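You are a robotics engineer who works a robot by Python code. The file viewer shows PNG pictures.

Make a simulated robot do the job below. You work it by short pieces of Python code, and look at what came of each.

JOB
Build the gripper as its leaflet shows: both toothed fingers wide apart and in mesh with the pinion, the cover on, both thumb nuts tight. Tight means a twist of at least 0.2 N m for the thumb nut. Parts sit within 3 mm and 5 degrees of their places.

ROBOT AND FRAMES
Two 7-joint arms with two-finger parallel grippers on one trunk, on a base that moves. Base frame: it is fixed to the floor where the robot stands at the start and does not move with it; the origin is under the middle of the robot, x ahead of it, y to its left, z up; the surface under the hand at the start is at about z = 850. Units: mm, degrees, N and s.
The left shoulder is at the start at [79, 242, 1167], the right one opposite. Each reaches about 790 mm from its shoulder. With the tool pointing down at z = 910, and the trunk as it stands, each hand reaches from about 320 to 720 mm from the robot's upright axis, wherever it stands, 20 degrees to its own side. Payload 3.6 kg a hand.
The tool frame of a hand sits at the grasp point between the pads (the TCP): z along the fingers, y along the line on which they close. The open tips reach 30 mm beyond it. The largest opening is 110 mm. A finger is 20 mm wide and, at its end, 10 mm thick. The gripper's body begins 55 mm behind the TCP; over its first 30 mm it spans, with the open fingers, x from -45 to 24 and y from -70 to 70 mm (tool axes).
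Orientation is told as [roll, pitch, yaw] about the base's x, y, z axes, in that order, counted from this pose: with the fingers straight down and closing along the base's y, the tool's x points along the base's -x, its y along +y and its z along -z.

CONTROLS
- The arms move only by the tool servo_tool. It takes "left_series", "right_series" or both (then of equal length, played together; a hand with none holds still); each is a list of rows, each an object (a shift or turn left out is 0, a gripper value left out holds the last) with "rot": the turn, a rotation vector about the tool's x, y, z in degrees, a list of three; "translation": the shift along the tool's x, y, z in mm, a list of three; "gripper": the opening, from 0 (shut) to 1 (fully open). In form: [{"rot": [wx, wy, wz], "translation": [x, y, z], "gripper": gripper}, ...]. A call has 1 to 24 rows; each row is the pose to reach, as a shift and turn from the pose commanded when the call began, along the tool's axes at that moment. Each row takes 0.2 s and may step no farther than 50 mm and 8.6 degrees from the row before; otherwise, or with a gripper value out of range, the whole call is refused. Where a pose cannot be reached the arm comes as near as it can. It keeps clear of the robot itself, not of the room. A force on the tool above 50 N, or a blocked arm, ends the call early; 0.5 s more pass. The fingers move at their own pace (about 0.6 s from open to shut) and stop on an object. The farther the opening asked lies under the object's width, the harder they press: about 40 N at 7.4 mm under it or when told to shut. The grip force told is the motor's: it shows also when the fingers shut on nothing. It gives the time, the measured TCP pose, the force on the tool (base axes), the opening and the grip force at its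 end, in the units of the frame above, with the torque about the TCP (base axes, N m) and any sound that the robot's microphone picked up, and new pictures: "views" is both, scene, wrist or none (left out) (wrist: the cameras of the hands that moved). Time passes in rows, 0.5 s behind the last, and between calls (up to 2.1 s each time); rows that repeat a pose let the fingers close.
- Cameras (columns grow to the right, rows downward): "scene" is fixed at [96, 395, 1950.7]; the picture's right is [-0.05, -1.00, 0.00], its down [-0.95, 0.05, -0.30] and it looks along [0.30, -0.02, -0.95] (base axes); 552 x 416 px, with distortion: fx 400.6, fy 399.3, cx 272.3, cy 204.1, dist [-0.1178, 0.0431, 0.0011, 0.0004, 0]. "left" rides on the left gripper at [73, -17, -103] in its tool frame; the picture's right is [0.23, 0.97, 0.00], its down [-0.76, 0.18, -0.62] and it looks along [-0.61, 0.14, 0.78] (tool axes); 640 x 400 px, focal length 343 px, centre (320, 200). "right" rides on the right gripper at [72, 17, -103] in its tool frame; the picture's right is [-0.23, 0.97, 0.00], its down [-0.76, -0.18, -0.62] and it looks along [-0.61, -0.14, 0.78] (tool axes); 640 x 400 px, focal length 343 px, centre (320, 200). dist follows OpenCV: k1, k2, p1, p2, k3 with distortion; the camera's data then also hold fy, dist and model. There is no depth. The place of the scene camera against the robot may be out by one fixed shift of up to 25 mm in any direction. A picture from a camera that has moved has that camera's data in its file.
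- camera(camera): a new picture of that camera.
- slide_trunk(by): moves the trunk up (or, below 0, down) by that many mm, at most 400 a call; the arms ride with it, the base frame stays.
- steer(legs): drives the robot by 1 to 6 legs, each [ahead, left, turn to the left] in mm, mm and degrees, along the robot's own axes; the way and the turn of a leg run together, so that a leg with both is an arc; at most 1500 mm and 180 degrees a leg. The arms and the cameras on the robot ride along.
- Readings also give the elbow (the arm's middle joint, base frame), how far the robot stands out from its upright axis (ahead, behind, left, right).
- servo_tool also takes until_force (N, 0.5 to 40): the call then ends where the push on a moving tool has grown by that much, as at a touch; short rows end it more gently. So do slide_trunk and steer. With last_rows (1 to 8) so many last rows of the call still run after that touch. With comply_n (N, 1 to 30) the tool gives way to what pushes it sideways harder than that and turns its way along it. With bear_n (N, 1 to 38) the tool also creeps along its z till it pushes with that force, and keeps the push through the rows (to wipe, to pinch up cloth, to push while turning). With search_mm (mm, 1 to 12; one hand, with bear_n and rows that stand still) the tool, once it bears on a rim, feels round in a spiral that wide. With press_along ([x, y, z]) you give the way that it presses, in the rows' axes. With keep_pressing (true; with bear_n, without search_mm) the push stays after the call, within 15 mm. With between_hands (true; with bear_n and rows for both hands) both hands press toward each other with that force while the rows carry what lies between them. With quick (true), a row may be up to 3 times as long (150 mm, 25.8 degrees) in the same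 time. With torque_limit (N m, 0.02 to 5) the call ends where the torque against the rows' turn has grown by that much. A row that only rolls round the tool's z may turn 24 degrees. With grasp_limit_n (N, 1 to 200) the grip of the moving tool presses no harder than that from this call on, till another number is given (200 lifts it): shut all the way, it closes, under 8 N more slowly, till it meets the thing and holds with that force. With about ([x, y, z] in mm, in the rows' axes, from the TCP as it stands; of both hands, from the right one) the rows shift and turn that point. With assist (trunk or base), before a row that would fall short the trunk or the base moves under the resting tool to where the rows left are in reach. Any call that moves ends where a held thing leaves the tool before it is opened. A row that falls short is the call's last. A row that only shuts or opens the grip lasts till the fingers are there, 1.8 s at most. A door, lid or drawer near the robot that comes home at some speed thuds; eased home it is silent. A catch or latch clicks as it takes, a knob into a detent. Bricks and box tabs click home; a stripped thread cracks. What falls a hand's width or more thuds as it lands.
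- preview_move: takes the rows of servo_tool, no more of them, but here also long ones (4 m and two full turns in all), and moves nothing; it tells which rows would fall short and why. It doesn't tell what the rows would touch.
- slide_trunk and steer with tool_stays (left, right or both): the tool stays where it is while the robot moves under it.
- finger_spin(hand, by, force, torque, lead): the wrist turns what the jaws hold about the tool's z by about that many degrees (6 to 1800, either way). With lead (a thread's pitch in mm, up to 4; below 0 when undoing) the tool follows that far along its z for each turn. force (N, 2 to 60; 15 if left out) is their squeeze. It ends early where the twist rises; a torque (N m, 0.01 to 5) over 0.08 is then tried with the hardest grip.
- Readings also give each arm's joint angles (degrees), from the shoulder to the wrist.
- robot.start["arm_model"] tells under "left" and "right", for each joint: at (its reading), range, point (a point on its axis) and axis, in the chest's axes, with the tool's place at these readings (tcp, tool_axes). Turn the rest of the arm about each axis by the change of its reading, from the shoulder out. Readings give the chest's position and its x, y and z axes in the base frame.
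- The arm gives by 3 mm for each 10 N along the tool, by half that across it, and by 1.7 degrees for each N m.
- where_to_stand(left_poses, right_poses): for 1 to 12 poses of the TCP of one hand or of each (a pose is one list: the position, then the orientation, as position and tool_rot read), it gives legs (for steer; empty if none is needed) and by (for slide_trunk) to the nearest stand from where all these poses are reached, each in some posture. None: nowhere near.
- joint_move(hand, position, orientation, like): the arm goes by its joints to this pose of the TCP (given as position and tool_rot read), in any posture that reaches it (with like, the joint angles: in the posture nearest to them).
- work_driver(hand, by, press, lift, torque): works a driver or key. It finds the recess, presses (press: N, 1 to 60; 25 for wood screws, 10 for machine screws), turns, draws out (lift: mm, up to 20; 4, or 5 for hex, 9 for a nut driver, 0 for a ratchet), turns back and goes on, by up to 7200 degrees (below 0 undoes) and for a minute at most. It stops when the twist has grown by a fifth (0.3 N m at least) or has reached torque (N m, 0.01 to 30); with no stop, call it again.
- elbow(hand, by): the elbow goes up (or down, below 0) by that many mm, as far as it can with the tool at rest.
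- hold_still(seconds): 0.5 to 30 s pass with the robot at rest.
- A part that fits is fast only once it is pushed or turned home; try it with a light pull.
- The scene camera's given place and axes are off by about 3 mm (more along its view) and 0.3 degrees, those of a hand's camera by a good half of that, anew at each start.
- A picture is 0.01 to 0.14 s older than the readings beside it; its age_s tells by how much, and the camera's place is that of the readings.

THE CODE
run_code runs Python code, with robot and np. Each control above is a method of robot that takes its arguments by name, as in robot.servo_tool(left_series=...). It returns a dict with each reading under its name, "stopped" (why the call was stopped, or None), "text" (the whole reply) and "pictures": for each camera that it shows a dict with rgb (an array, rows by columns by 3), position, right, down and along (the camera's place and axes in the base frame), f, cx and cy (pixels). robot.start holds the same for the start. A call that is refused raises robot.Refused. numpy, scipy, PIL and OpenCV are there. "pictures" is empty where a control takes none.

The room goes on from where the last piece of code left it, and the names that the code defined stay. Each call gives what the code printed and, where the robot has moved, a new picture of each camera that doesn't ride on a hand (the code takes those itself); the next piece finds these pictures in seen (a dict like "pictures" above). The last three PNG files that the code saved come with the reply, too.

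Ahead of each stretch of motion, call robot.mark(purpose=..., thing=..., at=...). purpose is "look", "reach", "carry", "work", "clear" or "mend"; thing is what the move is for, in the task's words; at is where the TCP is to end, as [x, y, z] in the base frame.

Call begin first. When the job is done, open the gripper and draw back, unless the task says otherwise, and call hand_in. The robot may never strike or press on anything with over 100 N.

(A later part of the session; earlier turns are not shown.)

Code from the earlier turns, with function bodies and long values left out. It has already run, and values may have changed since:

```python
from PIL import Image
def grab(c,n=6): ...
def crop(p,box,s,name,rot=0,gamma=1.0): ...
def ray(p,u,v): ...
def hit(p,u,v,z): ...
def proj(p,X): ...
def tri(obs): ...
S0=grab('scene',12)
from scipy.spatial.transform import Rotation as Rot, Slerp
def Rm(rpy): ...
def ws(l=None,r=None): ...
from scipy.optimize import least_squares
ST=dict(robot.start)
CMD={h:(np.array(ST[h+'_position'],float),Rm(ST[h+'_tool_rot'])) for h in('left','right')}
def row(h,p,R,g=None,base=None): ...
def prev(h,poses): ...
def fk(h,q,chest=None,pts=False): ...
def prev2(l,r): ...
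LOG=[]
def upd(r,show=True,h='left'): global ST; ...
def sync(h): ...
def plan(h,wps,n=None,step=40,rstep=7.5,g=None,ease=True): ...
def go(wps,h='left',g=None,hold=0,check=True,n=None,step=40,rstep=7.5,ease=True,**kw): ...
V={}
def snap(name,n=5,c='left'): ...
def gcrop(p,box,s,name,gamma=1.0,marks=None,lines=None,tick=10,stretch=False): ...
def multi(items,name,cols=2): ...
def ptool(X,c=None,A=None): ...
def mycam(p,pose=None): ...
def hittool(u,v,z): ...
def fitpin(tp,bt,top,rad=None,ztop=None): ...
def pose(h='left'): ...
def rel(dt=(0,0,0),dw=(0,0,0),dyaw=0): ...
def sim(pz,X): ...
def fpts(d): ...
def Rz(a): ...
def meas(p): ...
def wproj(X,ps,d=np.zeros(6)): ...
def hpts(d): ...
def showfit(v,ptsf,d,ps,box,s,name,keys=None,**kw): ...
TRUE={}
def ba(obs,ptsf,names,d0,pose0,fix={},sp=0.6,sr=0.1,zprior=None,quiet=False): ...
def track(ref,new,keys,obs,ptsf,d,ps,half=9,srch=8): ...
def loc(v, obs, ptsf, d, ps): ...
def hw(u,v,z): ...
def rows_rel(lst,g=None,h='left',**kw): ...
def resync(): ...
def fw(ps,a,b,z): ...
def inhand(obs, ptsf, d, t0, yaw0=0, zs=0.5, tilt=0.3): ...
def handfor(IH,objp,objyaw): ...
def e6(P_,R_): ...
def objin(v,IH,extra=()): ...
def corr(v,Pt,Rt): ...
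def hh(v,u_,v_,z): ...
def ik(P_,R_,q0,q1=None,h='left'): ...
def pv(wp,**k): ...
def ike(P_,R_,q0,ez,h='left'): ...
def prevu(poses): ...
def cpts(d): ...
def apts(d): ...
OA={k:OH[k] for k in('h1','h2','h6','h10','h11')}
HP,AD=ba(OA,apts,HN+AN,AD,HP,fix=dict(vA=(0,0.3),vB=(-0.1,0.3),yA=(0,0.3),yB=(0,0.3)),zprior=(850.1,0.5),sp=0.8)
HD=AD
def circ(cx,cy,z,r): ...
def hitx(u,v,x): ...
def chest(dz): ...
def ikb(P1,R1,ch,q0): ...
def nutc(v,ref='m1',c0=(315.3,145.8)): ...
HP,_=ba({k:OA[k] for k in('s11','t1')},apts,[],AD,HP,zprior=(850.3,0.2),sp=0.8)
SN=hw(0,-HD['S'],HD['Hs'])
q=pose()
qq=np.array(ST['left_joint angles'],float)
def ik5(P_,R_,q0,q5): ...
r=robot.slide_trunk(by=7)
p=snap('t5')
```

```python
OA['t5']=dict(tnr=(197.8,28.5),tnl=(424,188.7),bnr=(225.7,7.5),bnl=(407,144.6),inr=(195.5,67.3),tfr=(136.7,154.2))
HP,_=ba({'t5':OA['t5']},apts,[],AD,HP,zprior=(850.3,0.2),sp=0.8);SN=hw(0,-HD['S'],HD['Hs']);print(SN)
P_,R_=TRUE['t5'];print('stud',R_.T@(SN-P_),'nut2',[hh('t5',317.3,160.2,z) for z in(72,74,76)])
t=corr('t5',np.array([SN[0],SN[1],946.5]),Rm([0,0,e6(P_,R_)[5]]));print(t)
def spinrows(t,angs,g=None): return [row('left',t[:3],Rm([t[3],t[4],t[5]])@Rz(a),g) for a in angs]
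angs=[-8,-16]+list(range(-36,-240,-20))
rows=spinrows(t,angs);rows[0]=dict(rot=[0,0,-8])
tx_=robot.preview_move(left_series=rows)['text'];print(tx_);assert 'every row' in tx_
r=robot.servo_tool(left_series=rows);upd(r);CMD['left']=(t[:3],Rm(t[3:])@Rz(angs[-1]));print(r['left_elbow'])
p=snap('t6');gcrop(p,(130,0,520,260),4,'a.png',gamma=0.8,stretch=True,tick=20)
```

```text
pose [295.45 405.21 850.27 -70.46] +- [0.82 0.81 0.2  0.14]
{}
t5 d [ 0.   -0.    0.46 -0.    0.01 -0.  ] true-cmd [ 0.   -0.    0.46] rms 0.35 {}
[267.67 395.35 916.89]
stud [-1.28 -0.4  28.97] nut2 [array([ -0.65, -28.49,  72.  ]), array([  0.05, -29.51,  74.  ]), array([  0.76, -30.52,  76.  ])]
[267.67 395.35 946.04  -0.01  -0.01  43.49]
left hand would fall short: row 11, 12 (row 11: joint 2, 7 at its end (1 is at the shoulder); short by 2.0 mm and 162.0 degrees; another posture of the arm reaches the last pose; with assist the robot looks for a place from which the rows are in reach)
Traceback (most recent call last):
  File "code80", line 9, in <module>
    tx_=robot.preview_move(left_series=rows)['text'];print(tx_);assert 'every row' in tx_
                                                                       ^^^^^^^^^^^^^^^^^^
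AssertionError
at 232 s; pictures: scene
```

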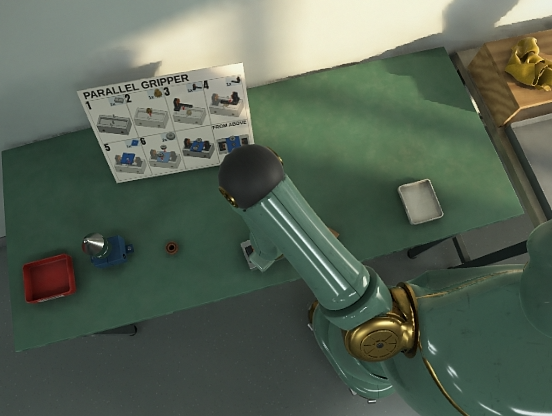

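```python
def unwrap(rows):
    pr=np.zeros(3)
    for r_ in rows:
        v=np.array(r_['rot'],float);n=np.linalg.norm(v)
        if n>1:
            w=v*(1-360/n)
            if np.linalg.norm(w-pr)<np.linalg.norm(v-pr): v=w
        r_['rot']=v.tolist();pr=v
    return rows
angs=[-8,-16]+list(range(-36,-280,-20))
rows=spinrows(t,angs);rows[0]=dict(rot=[0,0,-8]);rows=unwrap(rows)
tx_=robot.preview_move(left_series=rows)['text'];print(tx_);assert 'every row' in tx_
r=robot.servo_tool(left_series=rows);upd(r);CMD['left']=(t[:3],Rm(t[3:])@Rz(angs[-1]));print(r['left_elbow'])
p=snap('t6');showfit('t6',apts,AD,HP,(130,0,520,260),4,'a.png',keys=['tfr','tfl','tnr','tnl','bnr','bnl','inr','inl'],gamma=0.8,stretch=True,tick=20)
```

```text
every row is in reach
stop None t 236.0 {'position': [269.1, 395.0, 945.8], 'tool_rot': [0.1, -0.3, -40.2], 'wrist_force': [0.0, 0.4, 0.3], 'torque': [-0.01, -0.03, 0.03], 'grip_width': 34.2, 'grip_force': 0.0, 'joint angles': [-14.3, 110.8, -28.8, 137.3, 77.3, -50.0, 29.7]}
{"left joints allow a turn about the tool's z of": [270.0, -140.0]}
[142.8, 538.1, 1356.2]
t6 cam in cmd frame [  74.33  -16.22 -103.47] tcp-cmd [ 1.43 -0.35 -0.24]
{'tfr': [323.4, 258.8], 'tfl': [514.0, 122.4], 'tnr': [228.1, 198.7], 'tnl': [420.9, 2.2], 'bnr': [242.8, 154.0], 'inr': [255.6, 206.5], 'inl': [430.7, 41.9]}
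at 236 s; pictures: scene, a.png
```

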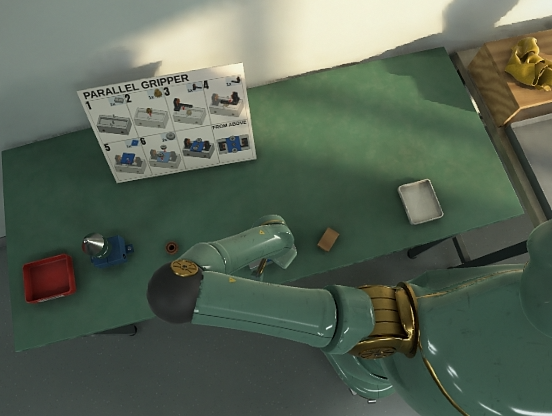

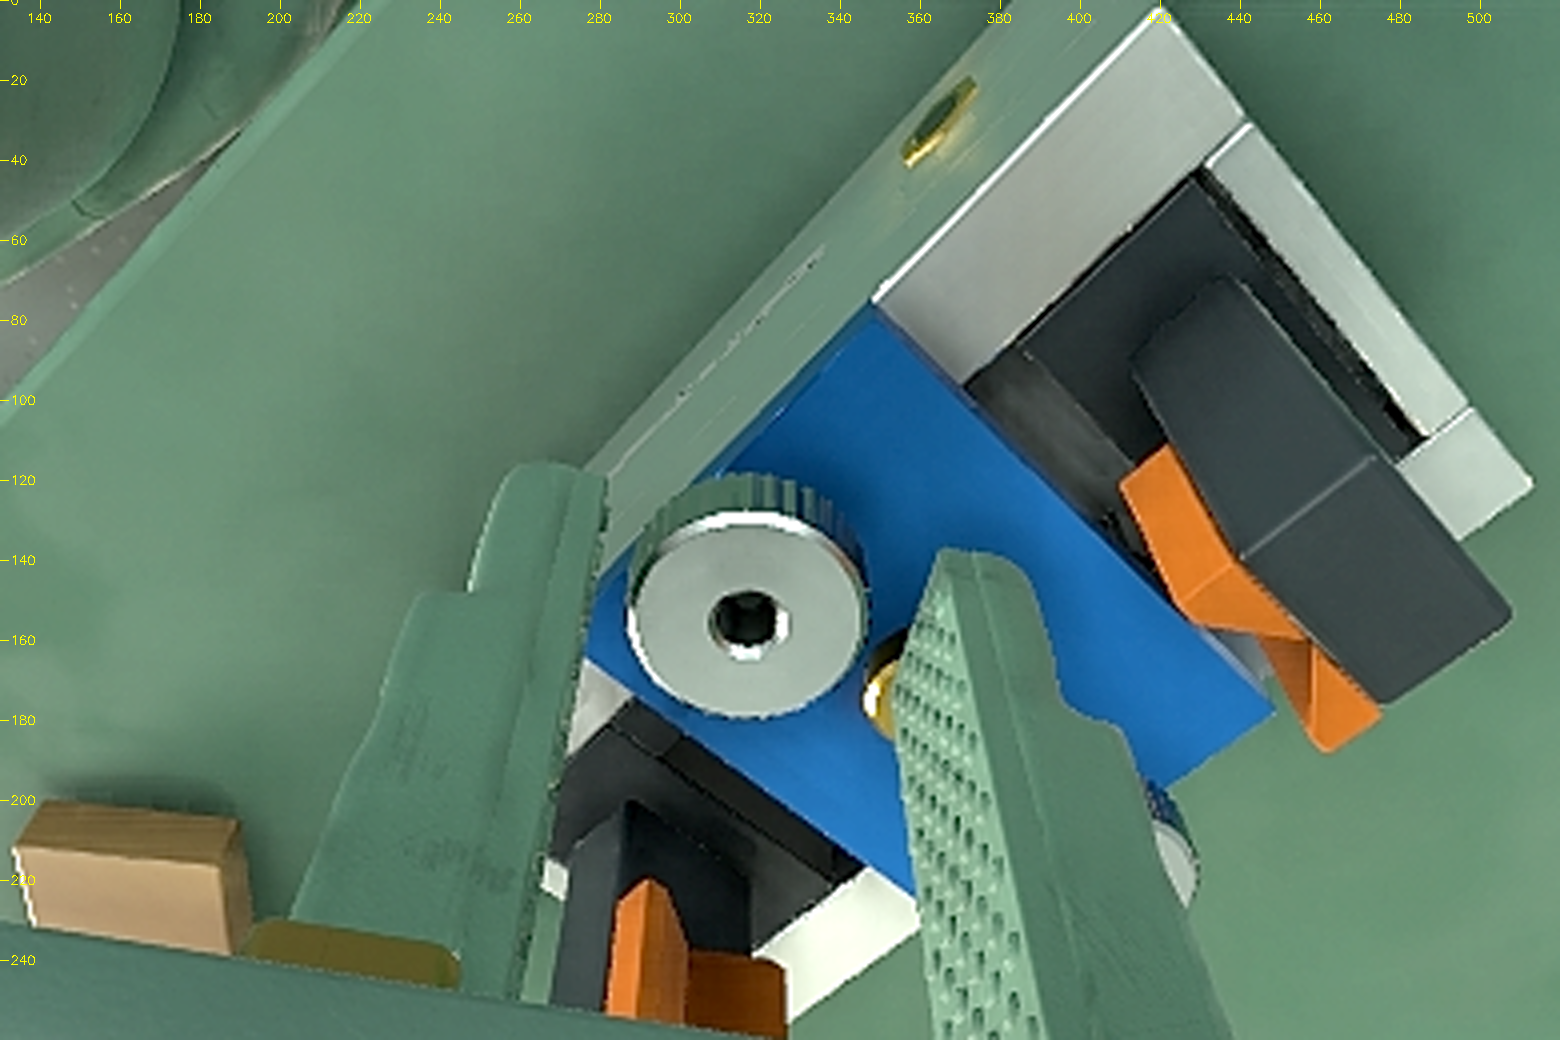

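```python
robot.mark(purpose='work',thing='second thumb nut',at=[SN[0],SN[1],944])
def back_grip(a,dxy=(0,0),opening=True,lim=15):
    n=int(np.ceil(a/22));L=([(0,0,0,0)] if opening else [])+[(dxy[0],dxy[1],0,-8)]+[(dxy[0],dxy[1],0,-8-(a-8)*(i+1)/n) for i in range(n)]
    L+=[L[-1],L[-1]];return rows_rel(L,g=[34]*(len(L)-1)+[0],grasp_limit_n=lim)
r=back_grip(100,(0.3,-0.6),opening=False)
p=snap('t7')
A=[8]+list(np.arange(28,261,20))+[260]
r=rows_rel([(0,0,0.5,a) for a in A],torque_limit=0.15)
p=snap('t8');print(r['left_elbow'])
k=dict(gamma=0.8,stretch=True,tick=20)
multi([(V['t7'],(130,0,520,260),3,k),(V['t8'],(130,0,520,260),3,k)],'a.png',1)
```

```text
stop None t 239.1 {'position': [267.7, 393.9, 946.0], 'tool_rot': [-0.2, 0.0, 59.6], 'wrist_force': [1.9, -0.9, 0.1], 'mean force': [0.4, -0.1, 0.0], 'torque': [-0.03, -0.04, -0.03], 'grip_width': 24.9, 'grip_force': 12.0, 'joint angles': [-6.6, 106.5, -33.7, 137.5, 79.7, -55.9, 128.2]}
{"left joints allow a turn about the tool's z of": [360.0, -40.0]}
t7 cam in cmd frame [  72.13  -16.82 -103.06] tcp-cmd [ 0.65 -1.19 -0.04]
stop None t 242.4 {'position': [268.5, 394.6, 944.6], 'tool_rot': [0.1, 0.2, 159.2], 'wrist_force': [2.1, 0.2, -0.7], 'torque': [-0.01, -0.07, 0.0], 'grip_width': 24.5, 'grip_force': 12.5, 'joint angles': [-33.8, 131.5, -23.0, 137.3, 57.1, -25.6, -113.1]}
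{"left joints allow a turn about the tool's z of": [110.0, -300.0]}
t8 cam in cmd frame [  73.43  -15.96 -103.44] tcp-cmd [ 1.45 -0.49 -0.94]
[229.8, 484.4, 1408.7]
at 242 s; pictures: scene, a.png
```

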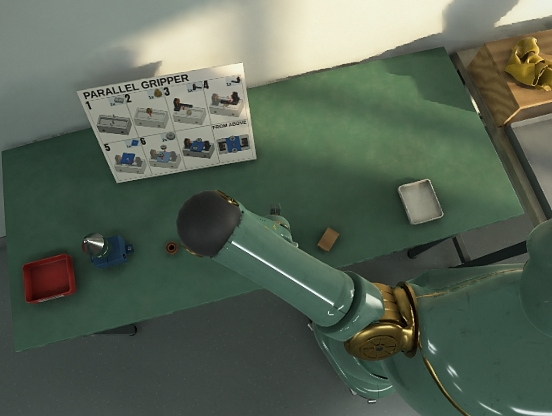

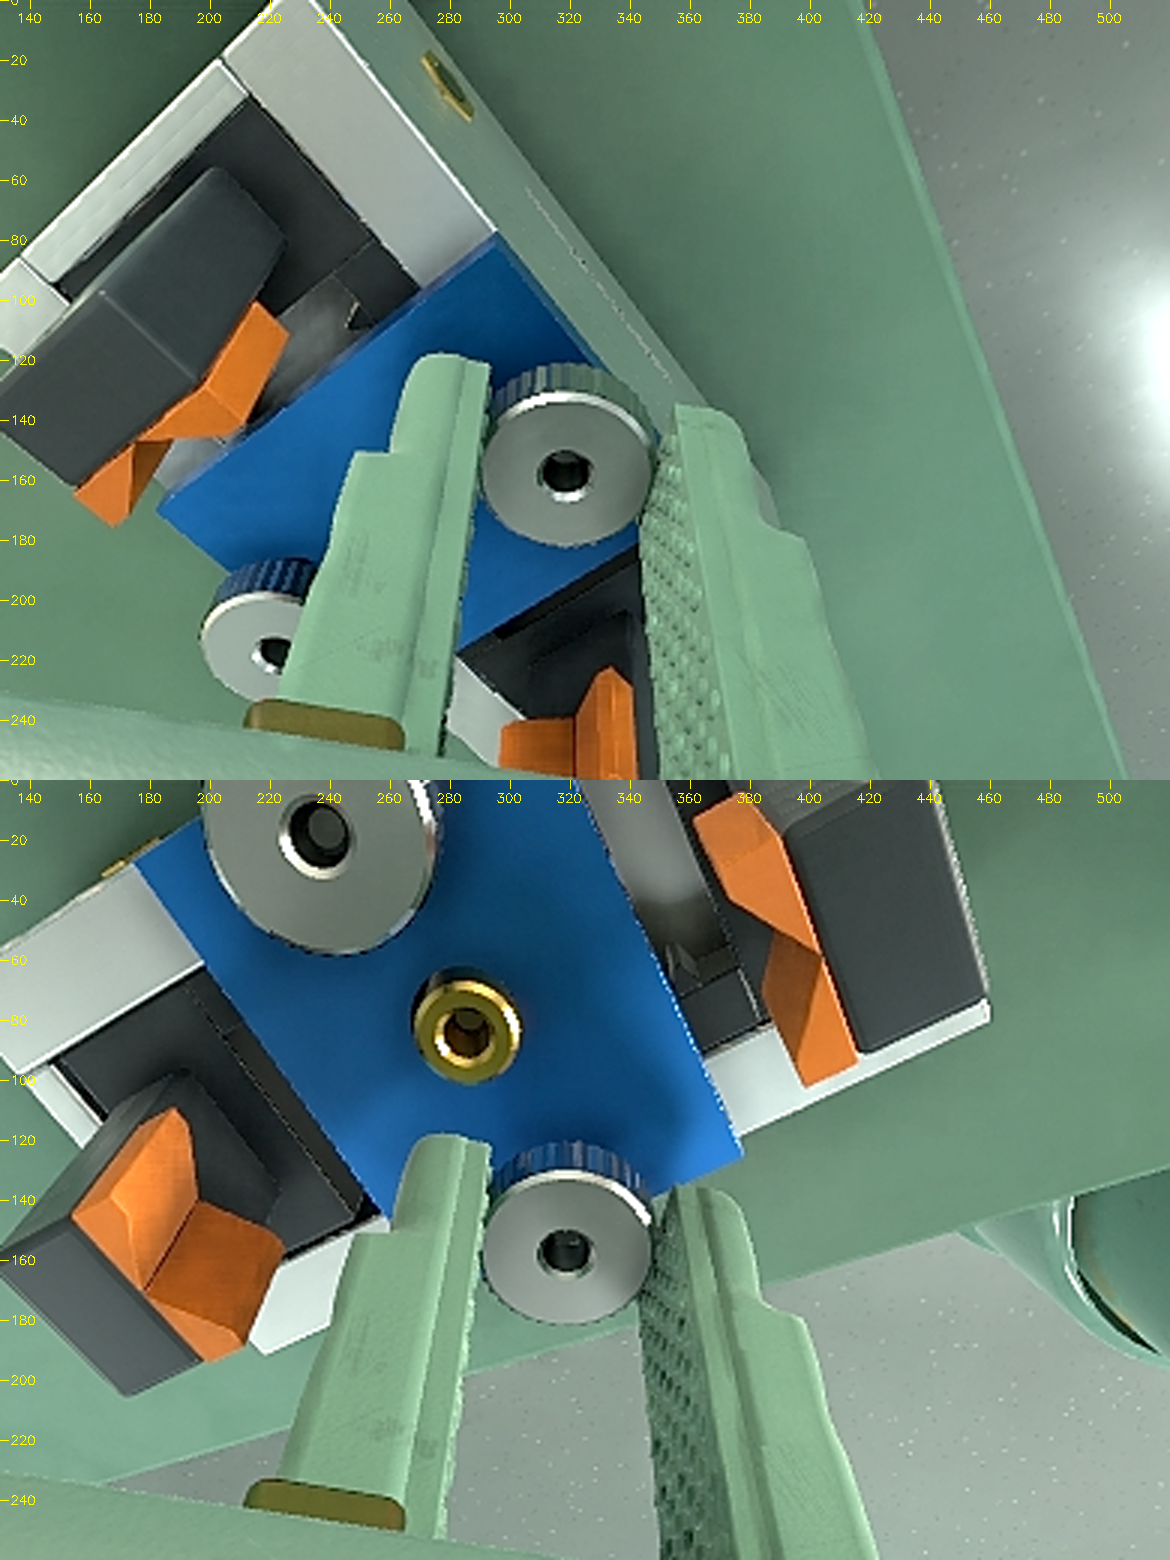

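```python
r=back_grip(270)
A=[8]+list(np.arange(29,262,21))+[270]
r=rows_rel([(0,0,0.6,a) for a in A],torque_limit=0.15)
p=snap('t9');print(r['left_elbow']);showfit('t9',apts,AD,HP,(130,0,520,260),4,'a.png',keys=['tfr','tfl','tnr','tnl','bnr','bnl','inr','inl','ifl'],gamma=0.8,stretch=True,tick=20)
```

```text
stop None t 247.5 {'position': [267.0, 395.6, 946.4], 'tool_rot': [0.0, 0.0, 69.7], 'wrist_force': [-0.8, 0.4, 1.2], 'mean force': [-0.3, 0.18, 0.56], 'torque': [0.02, 0.0, 0.03], 'grip_width': 24.5, 'grip_force': 12.1, 'joint angles': [-6.0, 106.0, -33.9, 137.4, 80.3, -56.9, 138.1]}
{"left joints allow a turn about the tool's z of": [360.0, -30.0]}
stop None t 250.8 {'position': [267.3, 394.2, 944.4], 'tool_rot': [-0.2, 0.2, 159.3], 'wrist_force': [2.3, 0.9, -0.7], 'torque': [-0.06, -0.05, 0.02], 'grip_width': 24.9, 'grip_force': 12.0, 'joint angles': [-32.8, 129.9, -23.0, 137.5, 59.3, -27.6, -114.9]}
{"left joints allow a turn about the tool's z of": [110.0, -300.0]}
t9 cam in cmd frame [  73.31  -15.7  -103.94] tcp-cmd [ 0.25 -0.89 -0.54]
[224.1, 488.4, 1406.9]
{'tnr': [459.0, 80.0], 'tnl': [215.8, 191.3], 'bnr': [431.0, 49.6], 'bnl': [233.2, 147.4], 'inr': [436.6, 55.3], 'inl': [207.3, 167.0], 'ifl': [143.8, 92.6]}
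at 251 s; pictures: scene, a.png
```

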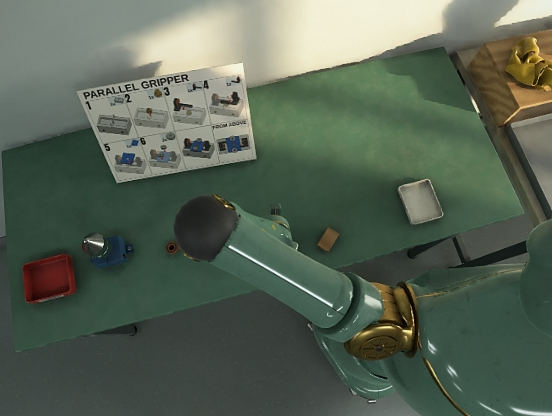

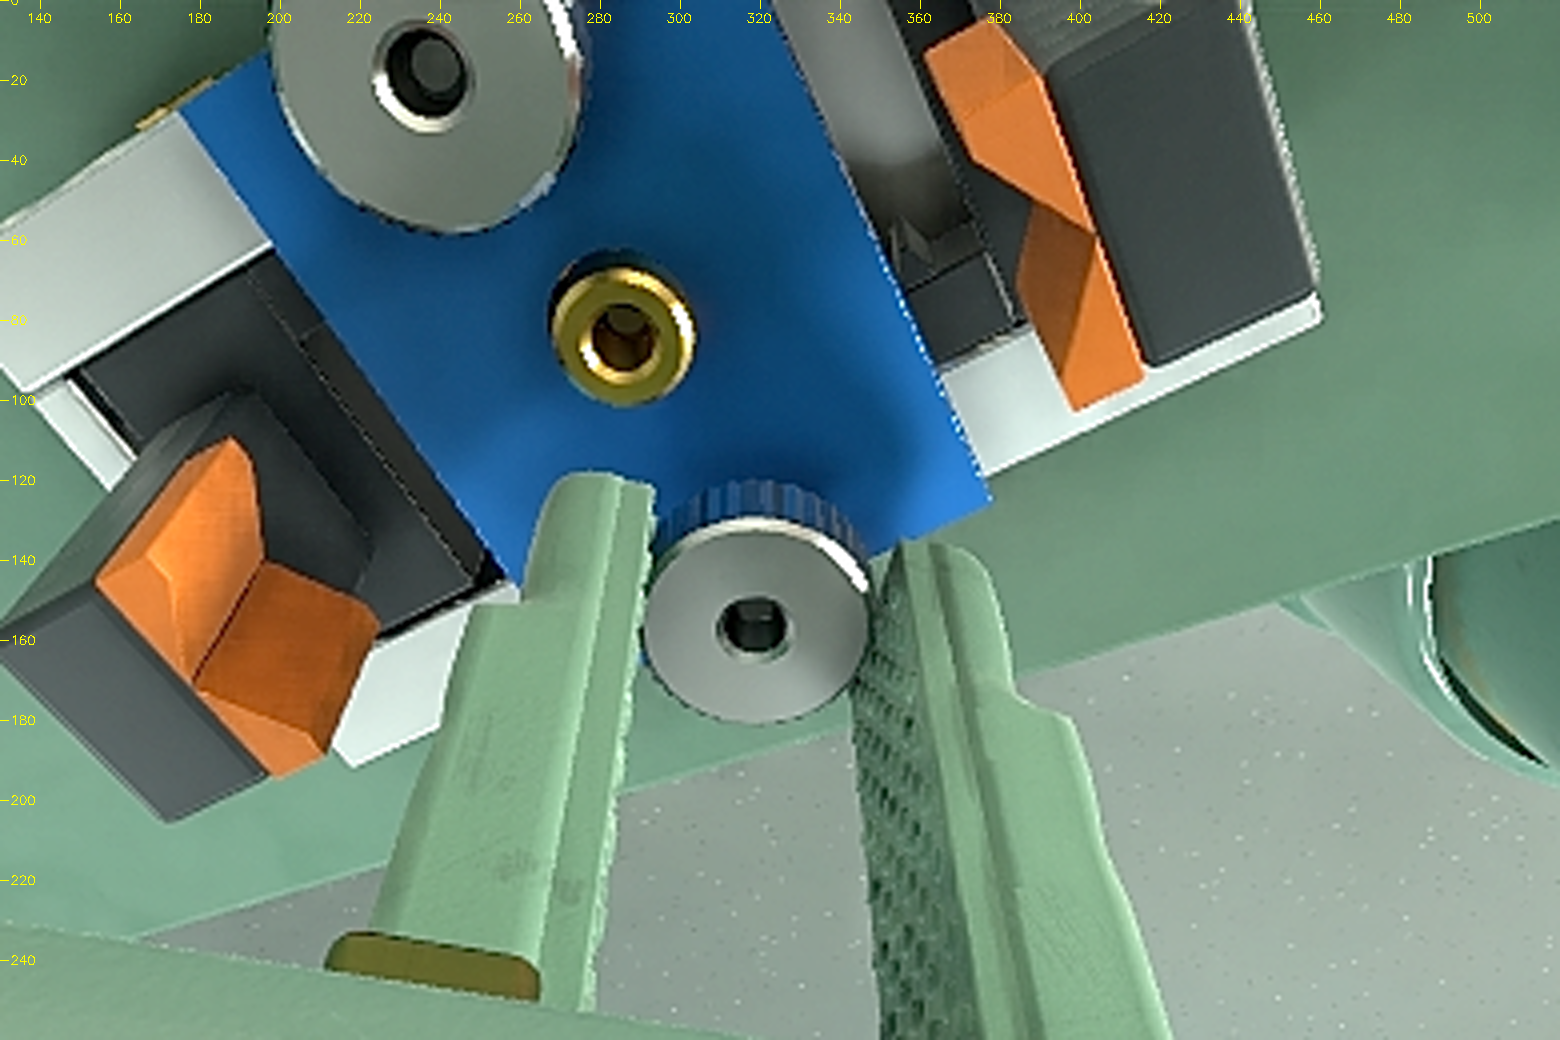

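```python
r=back_grip(285,lim=200)
A=list(np.arange(1,25)*8.0)
r=rows_rel([(0,0,0.4*a/192,a) for a in A],torque_limit=0.13)
p=snap('t10');showfit('t10',apts,AD,HP,(130,0,520,260),4,'a.png',keys=['tfr','tfl','tnr','tnl','bnr','bnl','inr','inl','ifl','ifr'],gamma=0.8,stretch=True,tick=20)
```

```text
stop None t 255.1 {'position': [266.5, 394.6, 945.2], 'tool_rot': [-0.1, 0.1, 84.4], 'wrist_force': [-0.3, 0.1, 0.6], 'mean force': [0.37, -0.01, -0.18], 'torque': [-0.04, 0.0, 0.01], 'grip_width': 24.9, 'grip_force': 40.2, 'joint angles': [-4.4, 105.7, -35.2, 137.3, 80.5, -57.0, 152.3]}
{"left joints allow a turn about the tool's z of": [360.0, -20.0]}
stop None t 260.3 {'position': [266.9, 394.8, 944.9], 'tool_rot': [0.1, -0.1, -107.5], 'wrist_force': [-0.9, 0.3, 0.8], 'torque': [0.05, -0.01, -0.01], 'grip_width': 24.9, 'grip_force': 39.8, 'joint angles': [-19.5, 114.4, -25.9, 137.3, 75.6, -45.6, -36.1]}
{"left joints allow a turn about the tool's z of": [200.0, -210.0]}
t10 cam in cmd frame [  72.62  -17.5  -103.55] tcp-cmd [-0.15 -0.29  0.36]
{'tfr': [483.3, 184.9], 'tnr': [355.3, 225.9], 'bnr': [349.6, 179.3], 'inr': [375.7, 211.3], 'ifr': [453.8, 185.8]}
at 260 s; pictures: scene, a.png
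```

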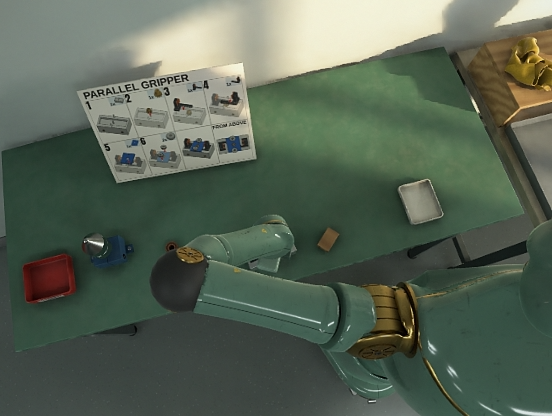

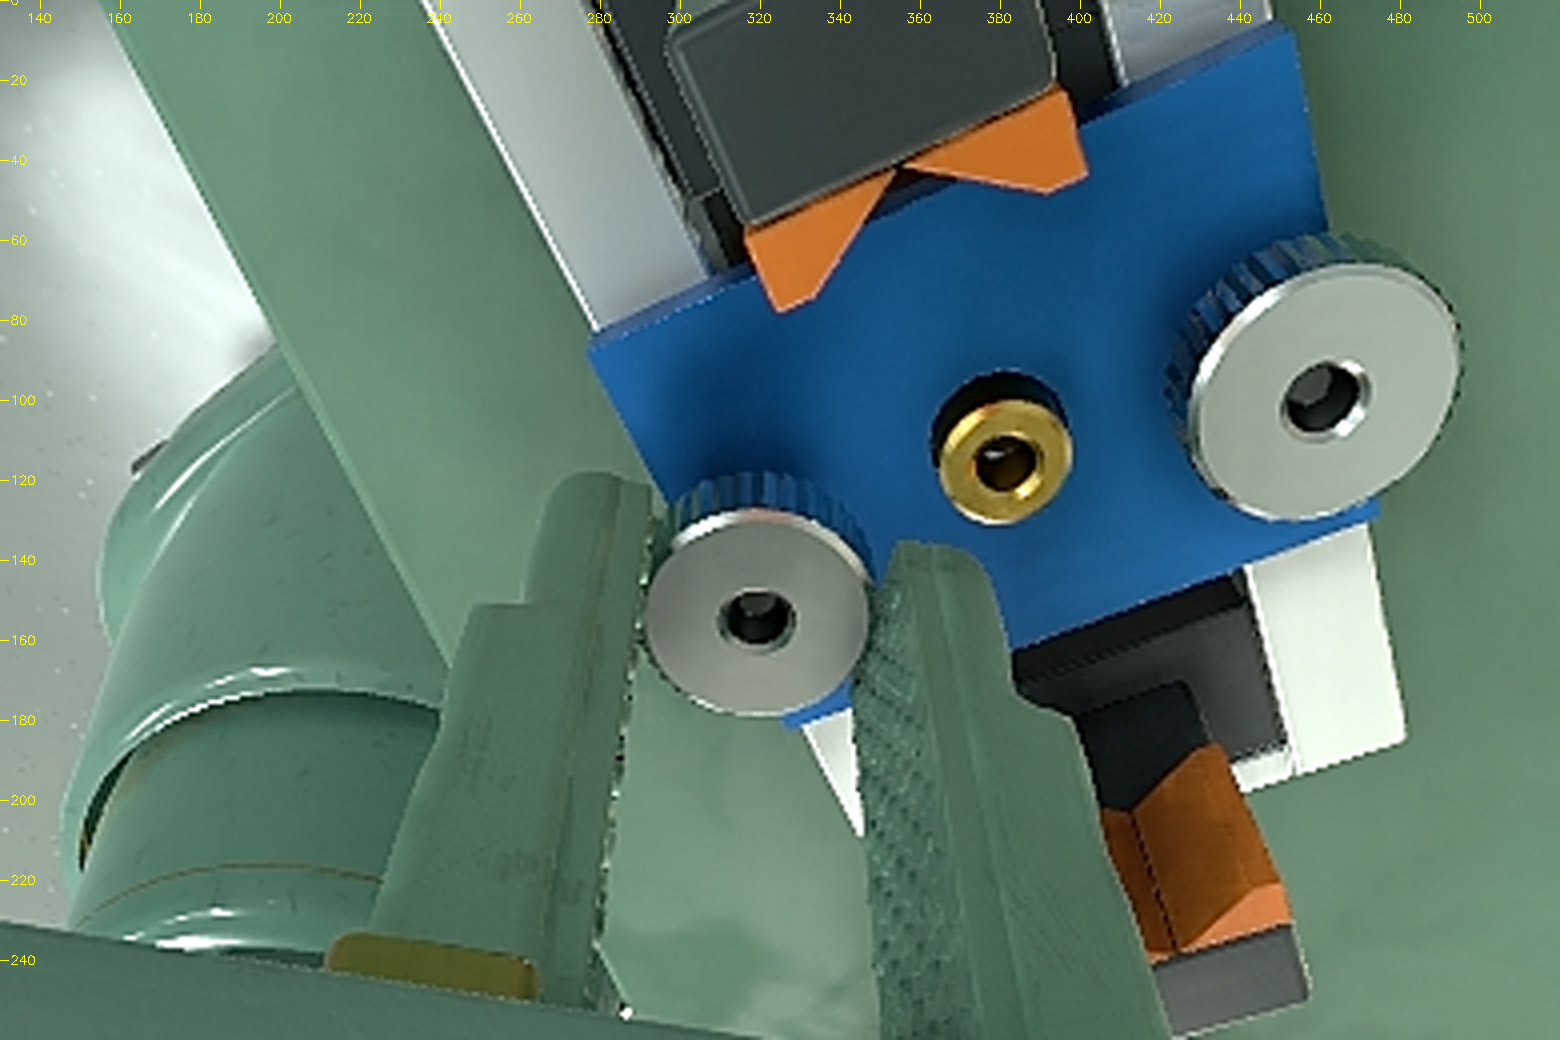

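```python
A=list(np.arange(1,25)*5.5)
r=rows_rel([(0,0,0.3*a/132,a) for a in A],torque_limit=0.22)
p=snap('t11');showfit('t11',apts,AD,HP,(130,0,520,260),4,'a.png',keys=['tfr','tfl','tnr','tnl','bnr','bnl','inr','inl','ifl','ifr'],gamma=0.8,stretch=True,tick=20)
```

```text
stop stopped in row 7 (left hand): the torque grew by the amount asked; the commanded pose is now the measured one t 262.3 {'position': [266.6, 394.5, 944.8], 'tool_rot': [0.0, -0.1, -141.0], 'wrist_force': [-0.6, 0.5, 0.9], 'torque': [0.12, 0.02, -0.14], 'grip_width': 24.9, 'grip_force': 40.1, 'joint angles': [-24.1, 118.7, -24.1, 137.3, 72.6, -40.5, -67.1]}
{"left joints allow a turn about the tool's z of": [170.0, -240.0], 'stopped in row 7 (left hand)': 'the torque grew by the amount asked; the commanded pose is now the measured one'}
resync [ 266.96  394.7   945.22    0.01   -0.11 -140.97]
t11 cam in cmd frame [  73.01  -16.72 -103.72] tcp-cmd [-0.36 -0.2  -0.42]
{'tnr': [413.4, 196.0], 'tnl': [179.0, 64.7], 'bnr': [397.9, 151.5], 'bnl': [207.7, 36.3], 'inr': [423.9, 172.7], 'inl': [204.7, 41.5], 'ifr': [491.1, 104.8]}
at 262 s; pictures: scene, a.png
```

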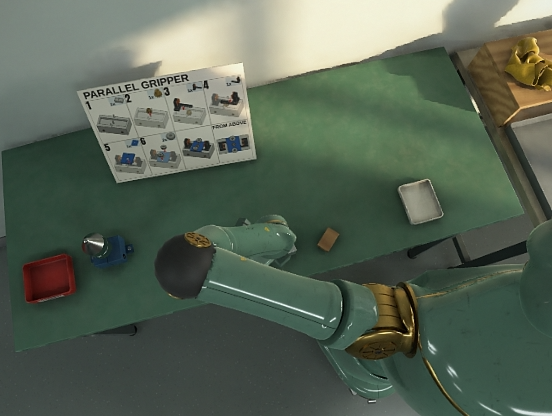

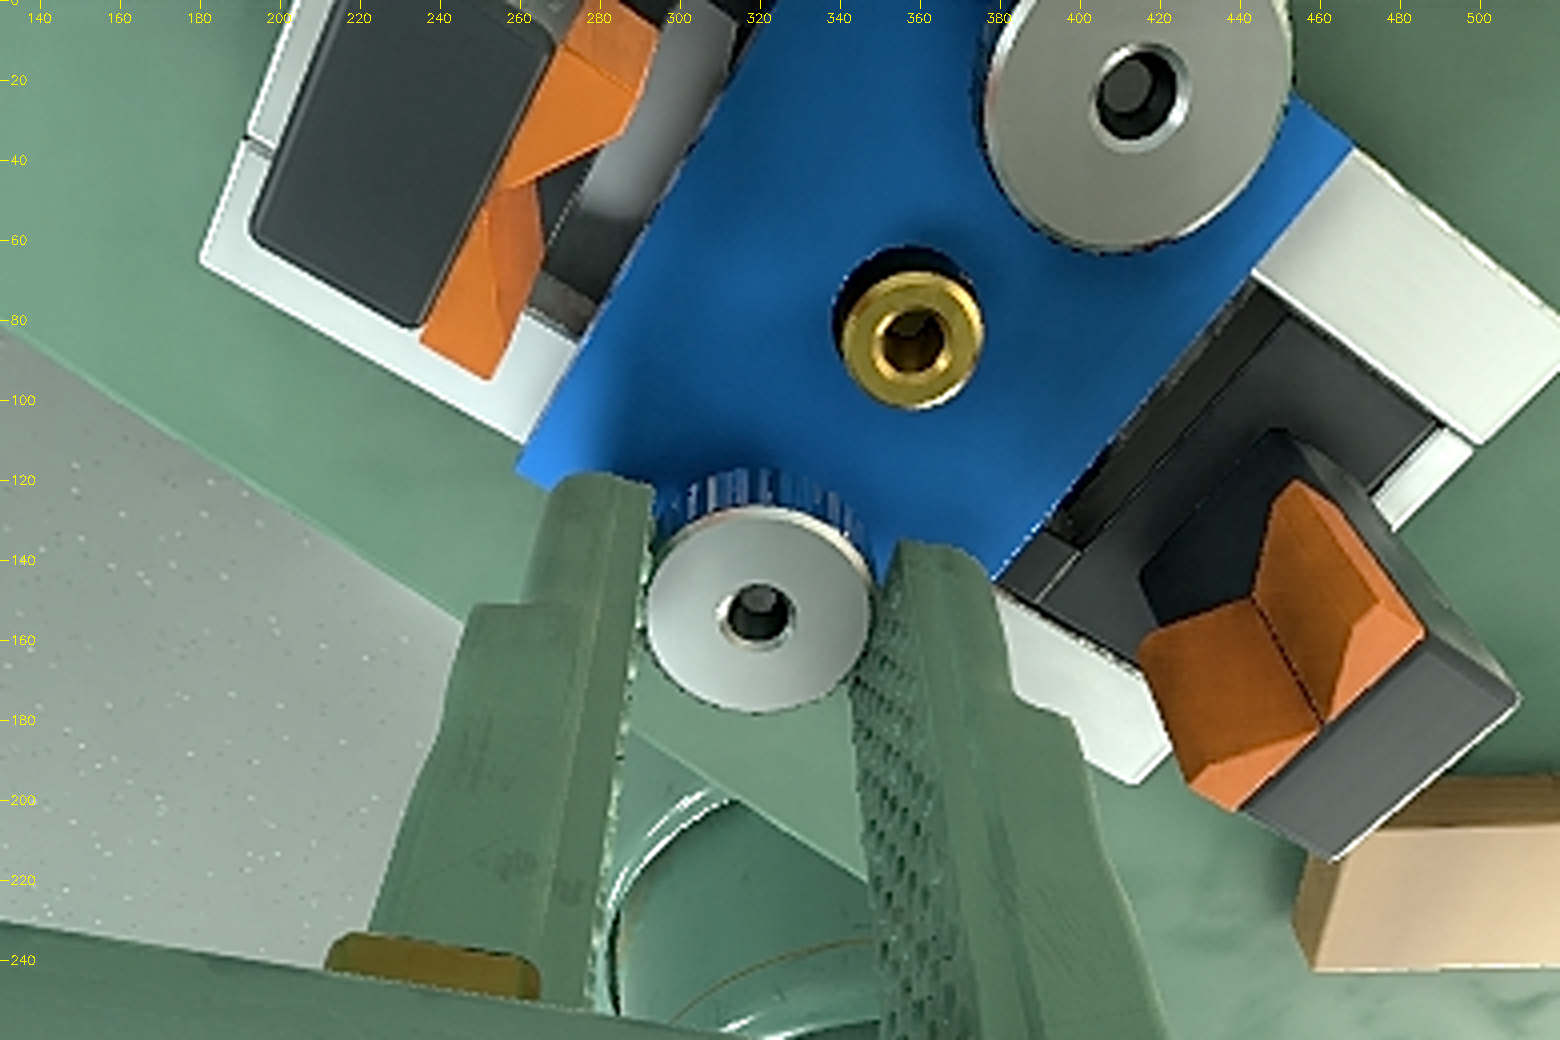

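```python
r=rows_rel([(0,0,0,a) for a in (2,4,6,8,10,11.5,12.5,13)])
p=snap('t12');showfit('t12',apts,AD,HP,(130,0,520,260),4,'a.png',keys=['tfr','tfl','tnr','tnl','inr','inl','ifl','ifr'],gamma=0.8,stretch=True,tick=20)
```

```text
stop None t 264.3 {'position': [266.6, 394.9, 944.9], 'tool_rot': [0.1, -0.4, -153.3], 'wrist_force': [-0.4, -2.4, 0.4], 'torque': [-0.11, 0.03, 0.16], 'grip_width': 24.2, 'grip_force': 39.9, 'joint angles': [-25.9, 120.8, -23.7, 137.1, 71.4, -37.6, -78.8]}
{"left joints allow a turn about the tool's z of": [160.0, -250.0]}
t12 cam in cmd frame [  72.6   -19.04 -103.33] tcp-cmd [-0.36  0.2  -0.32]
{'tnr': [432.9, 177.5], 'tnl': [176.8, 95.4], 'inr': [438.3, 151.7], 'inl': [194.3, 68.7], 'ifr': [494.7, 67.2]}
at 264 s; pictures: scene, a.png
```

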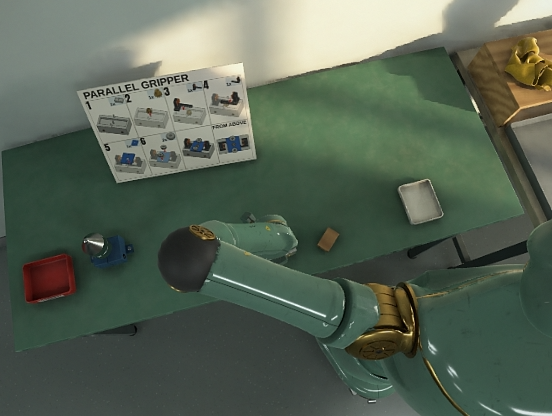

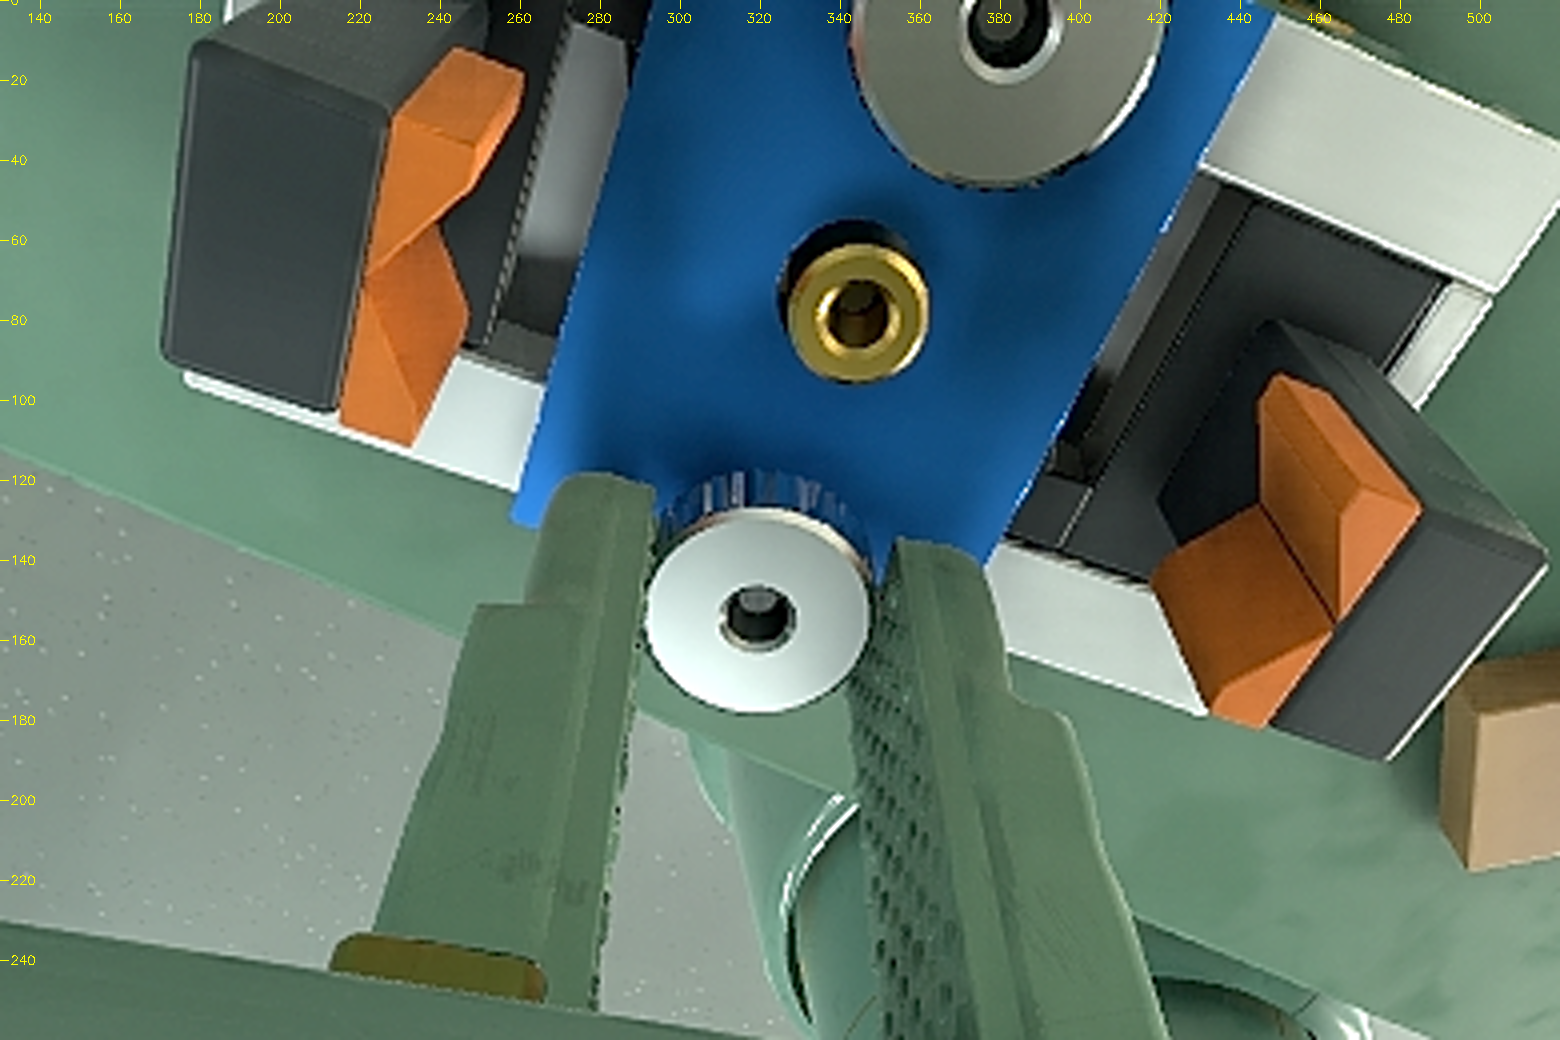

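```python
r=rows_rel([(0,0,0,a) for a in (1.5,3,4.5,5.6,6.4,7)])
p=snap('t13');showfit('t13',apts,AD,HP,(130,0,520,260),4,'a.png',keys=['tfr','tfl','tnr','tnl','inr','inl','ifl','ifr'],gamma=0.8,stretch=True,tick=20)
k=dict(gamma=0.6,stretch=True)
multi([(V[n],(285,110,355,145),12,k) for n in('t10','t11','t12','t13')],'b.png',2)
```

```text
stop None t 265.8 {'position': [266.2, 395.8, 944.4], 'tool_rot': [0.2, -0.1, -160.2], 'wrist_force': [0.6, 0.4, -0.1], 'torque': [0.01, -0.03, 0.31], 'grip_width': 24.2, 'grip_force': 39.7, 'joint angles': [-26.5, 121.9, -23.9, 137.4, 69.7, -36.3, -84.4]}
{"left joints allow a turn about the tool's z of": [150.0, -260.0]}
t13 cam in cmd frame [  72.31  -19.24 -103.23] tcp-cmd [-0.76  1.1  -0.82]
{'tnr': [442.0, 166.2], 'tnl': [178.2, 112.8], 'inr': [444.1, 139.4], 'inl': [191.2, 85.0], 'ifr': [492.1, 45.9]}
at 266 s; pictures: scene, a.png, b.png
```

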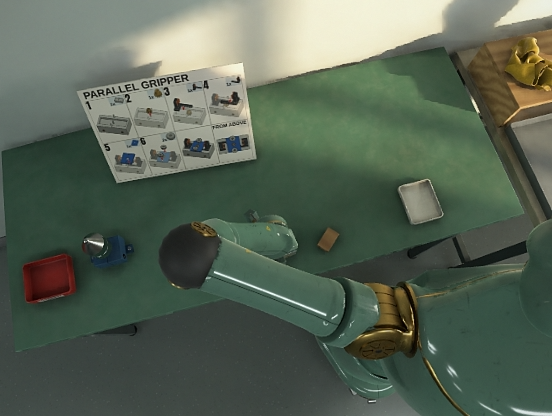

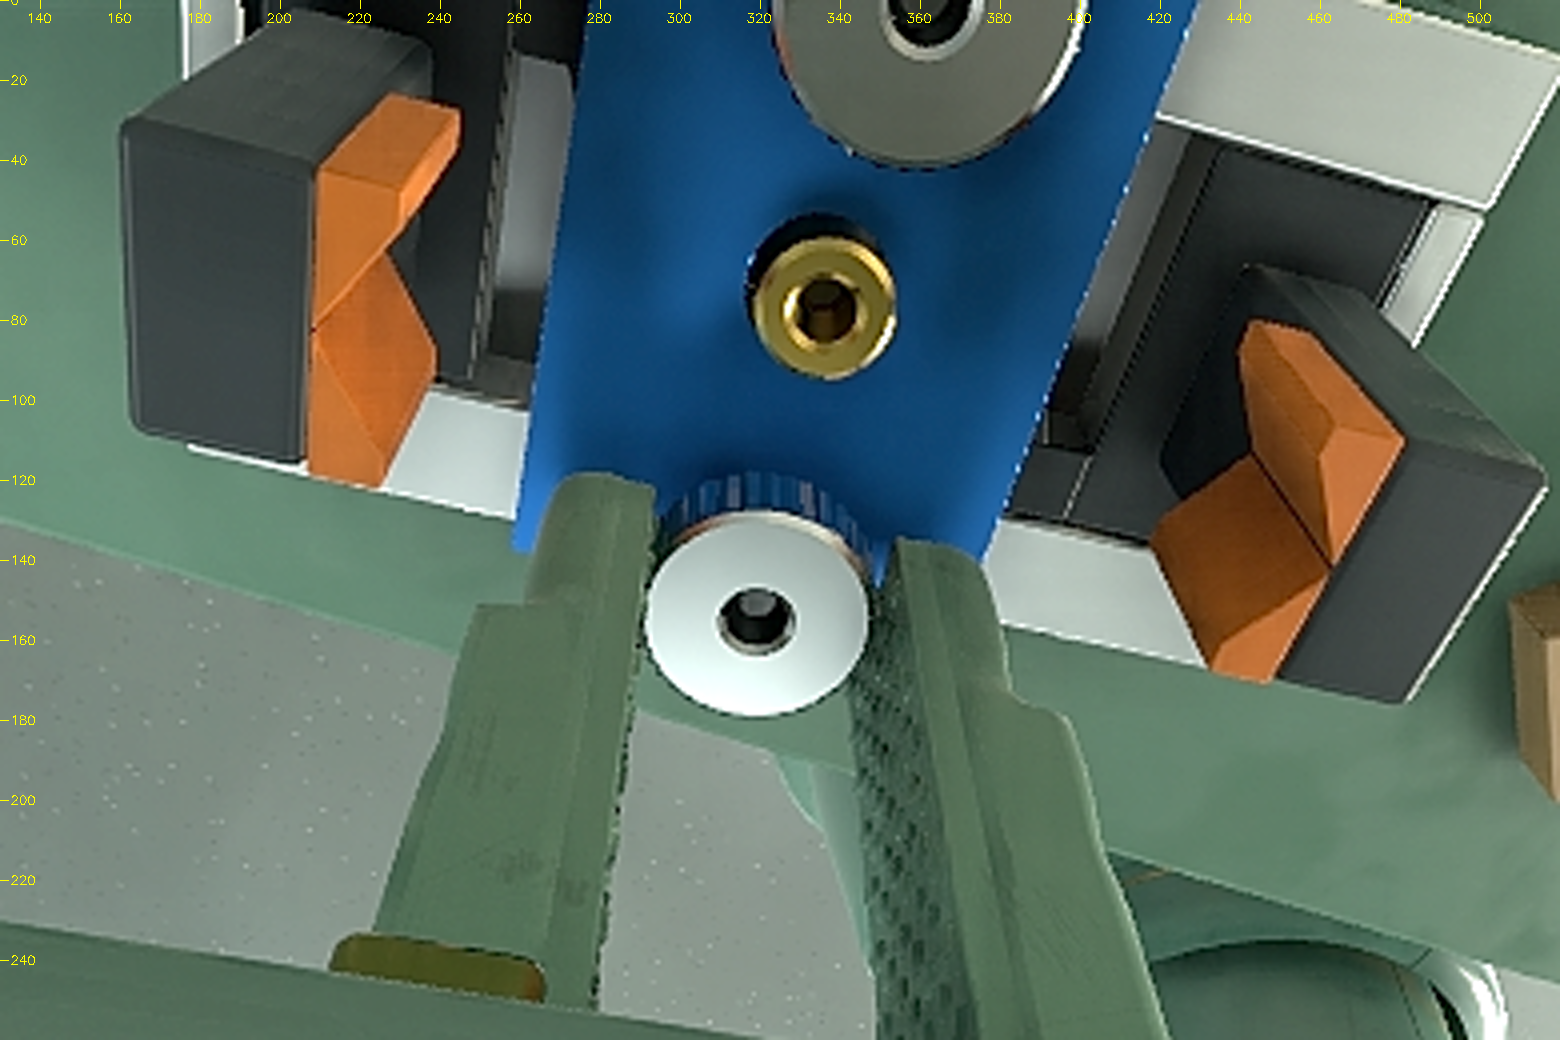

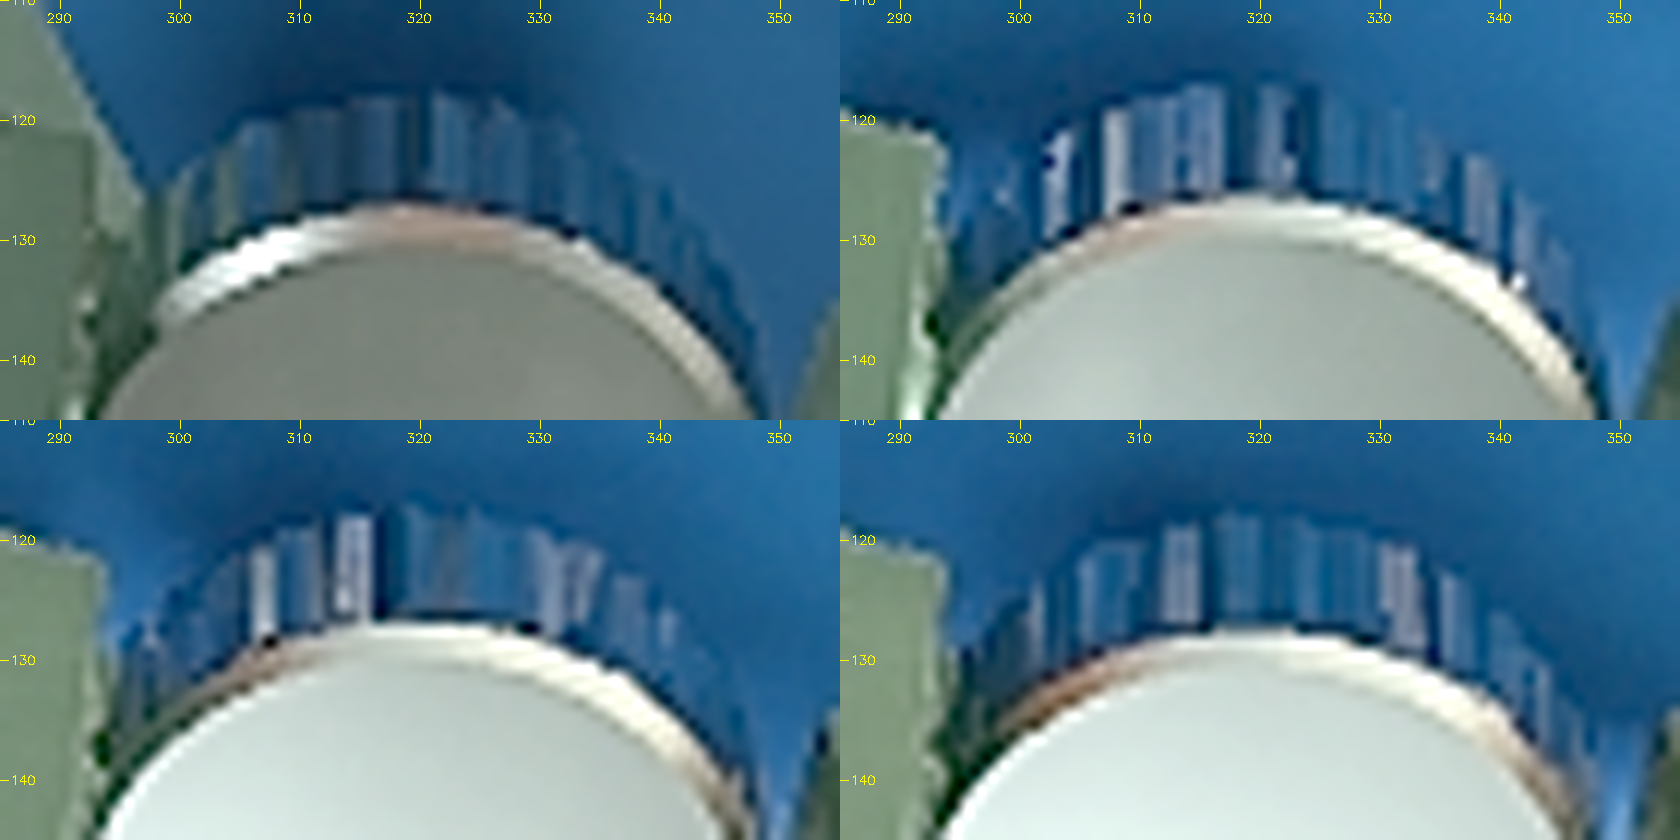

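```python
robot.mark(purpose='clear',thing='second thumb nut',at=[345,425,1070])
q=pose()
rows,end=plan('left',[[q[0],q[1],955,0,0,q[5]],[q[0]+3,q[1]+1,992,0,0,q[5]],[345,425,1070,0,0,q[5]+12]],step=22)
rows=[dict(gripper=36/110)]+rows
for r_ in rows[1:]: r_['gripper']=36/110 if r_['translation'][2]>-45 else 1.0
tx_=robot.preview_move(left_series=rows)['text'];print(tx_);assert 'every row' in tx_
r=robot.servo_tool(left_series=rows);upd(r);CMD['left']=end
p=snap('f1');showfit('f1',apts,AD,HP,(225,70,415,200),8.4,'a.png',keys=['tfr','tfl','tnr','tnl','inr','inl','ifl','ifr','Ao_l','Ao_r','Bo_l','Bo_r','At_fl','Bt_fr'],gamma=0.8,stretch=True)
S1=grab('scene',6)
Image.fromarray(np.vstack([S0['rgb'][50:330],S1['rgb'][50:330]])).resize((1380,1400),Image.BICUBIC).save('b.png')
print([ (l['time'],[v for k,v in l.items() if 'sound' in k or 'heard' in k]) for l in LOG if any('sound' in k or 'heard' in k for k in l)])
```

```text
every row is in reach
stop None t 268.4 {'position': [346.1, 427.4, 1070.3], 'tool_rot': [0.0, -0.3, -148.8], 'wrist_force': [-0.4, -0.6, 0.4], 'torque': [0.0, 0.01, -0.02], 'grip_width': 109.7, 'grip_force': 0.0, 'joint angles': [-5.6, 132.8, -20.9, 127.3, 127.5, -49.1, -114.0]}
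{"left joints allow a turn about the tool's z of": [80.0, -300.0]}
f1 cam in cmd frame [  73.44  -17.32 -102.6 ] tcp-cmd [1.1 2.4 0.3]
{'tfr': [384.9, 108.5], 'tnr': [345.1, 173.9], 'inr': [346.6, 160.0], 'ifr': [370.1, 120.4], 'Ao_l': [252.1, 108.1], 'Ao_r': [242.2, 136.2], 'Bo_l': [329.5, 170.4], 'Bo_r': [343.3, 146.2], 'At_fl': [264.8, 73.6], 'Bt_fr': [345.3, 109.9]}
[]
at 268 s; pictures: scene, a.png, b.png
```

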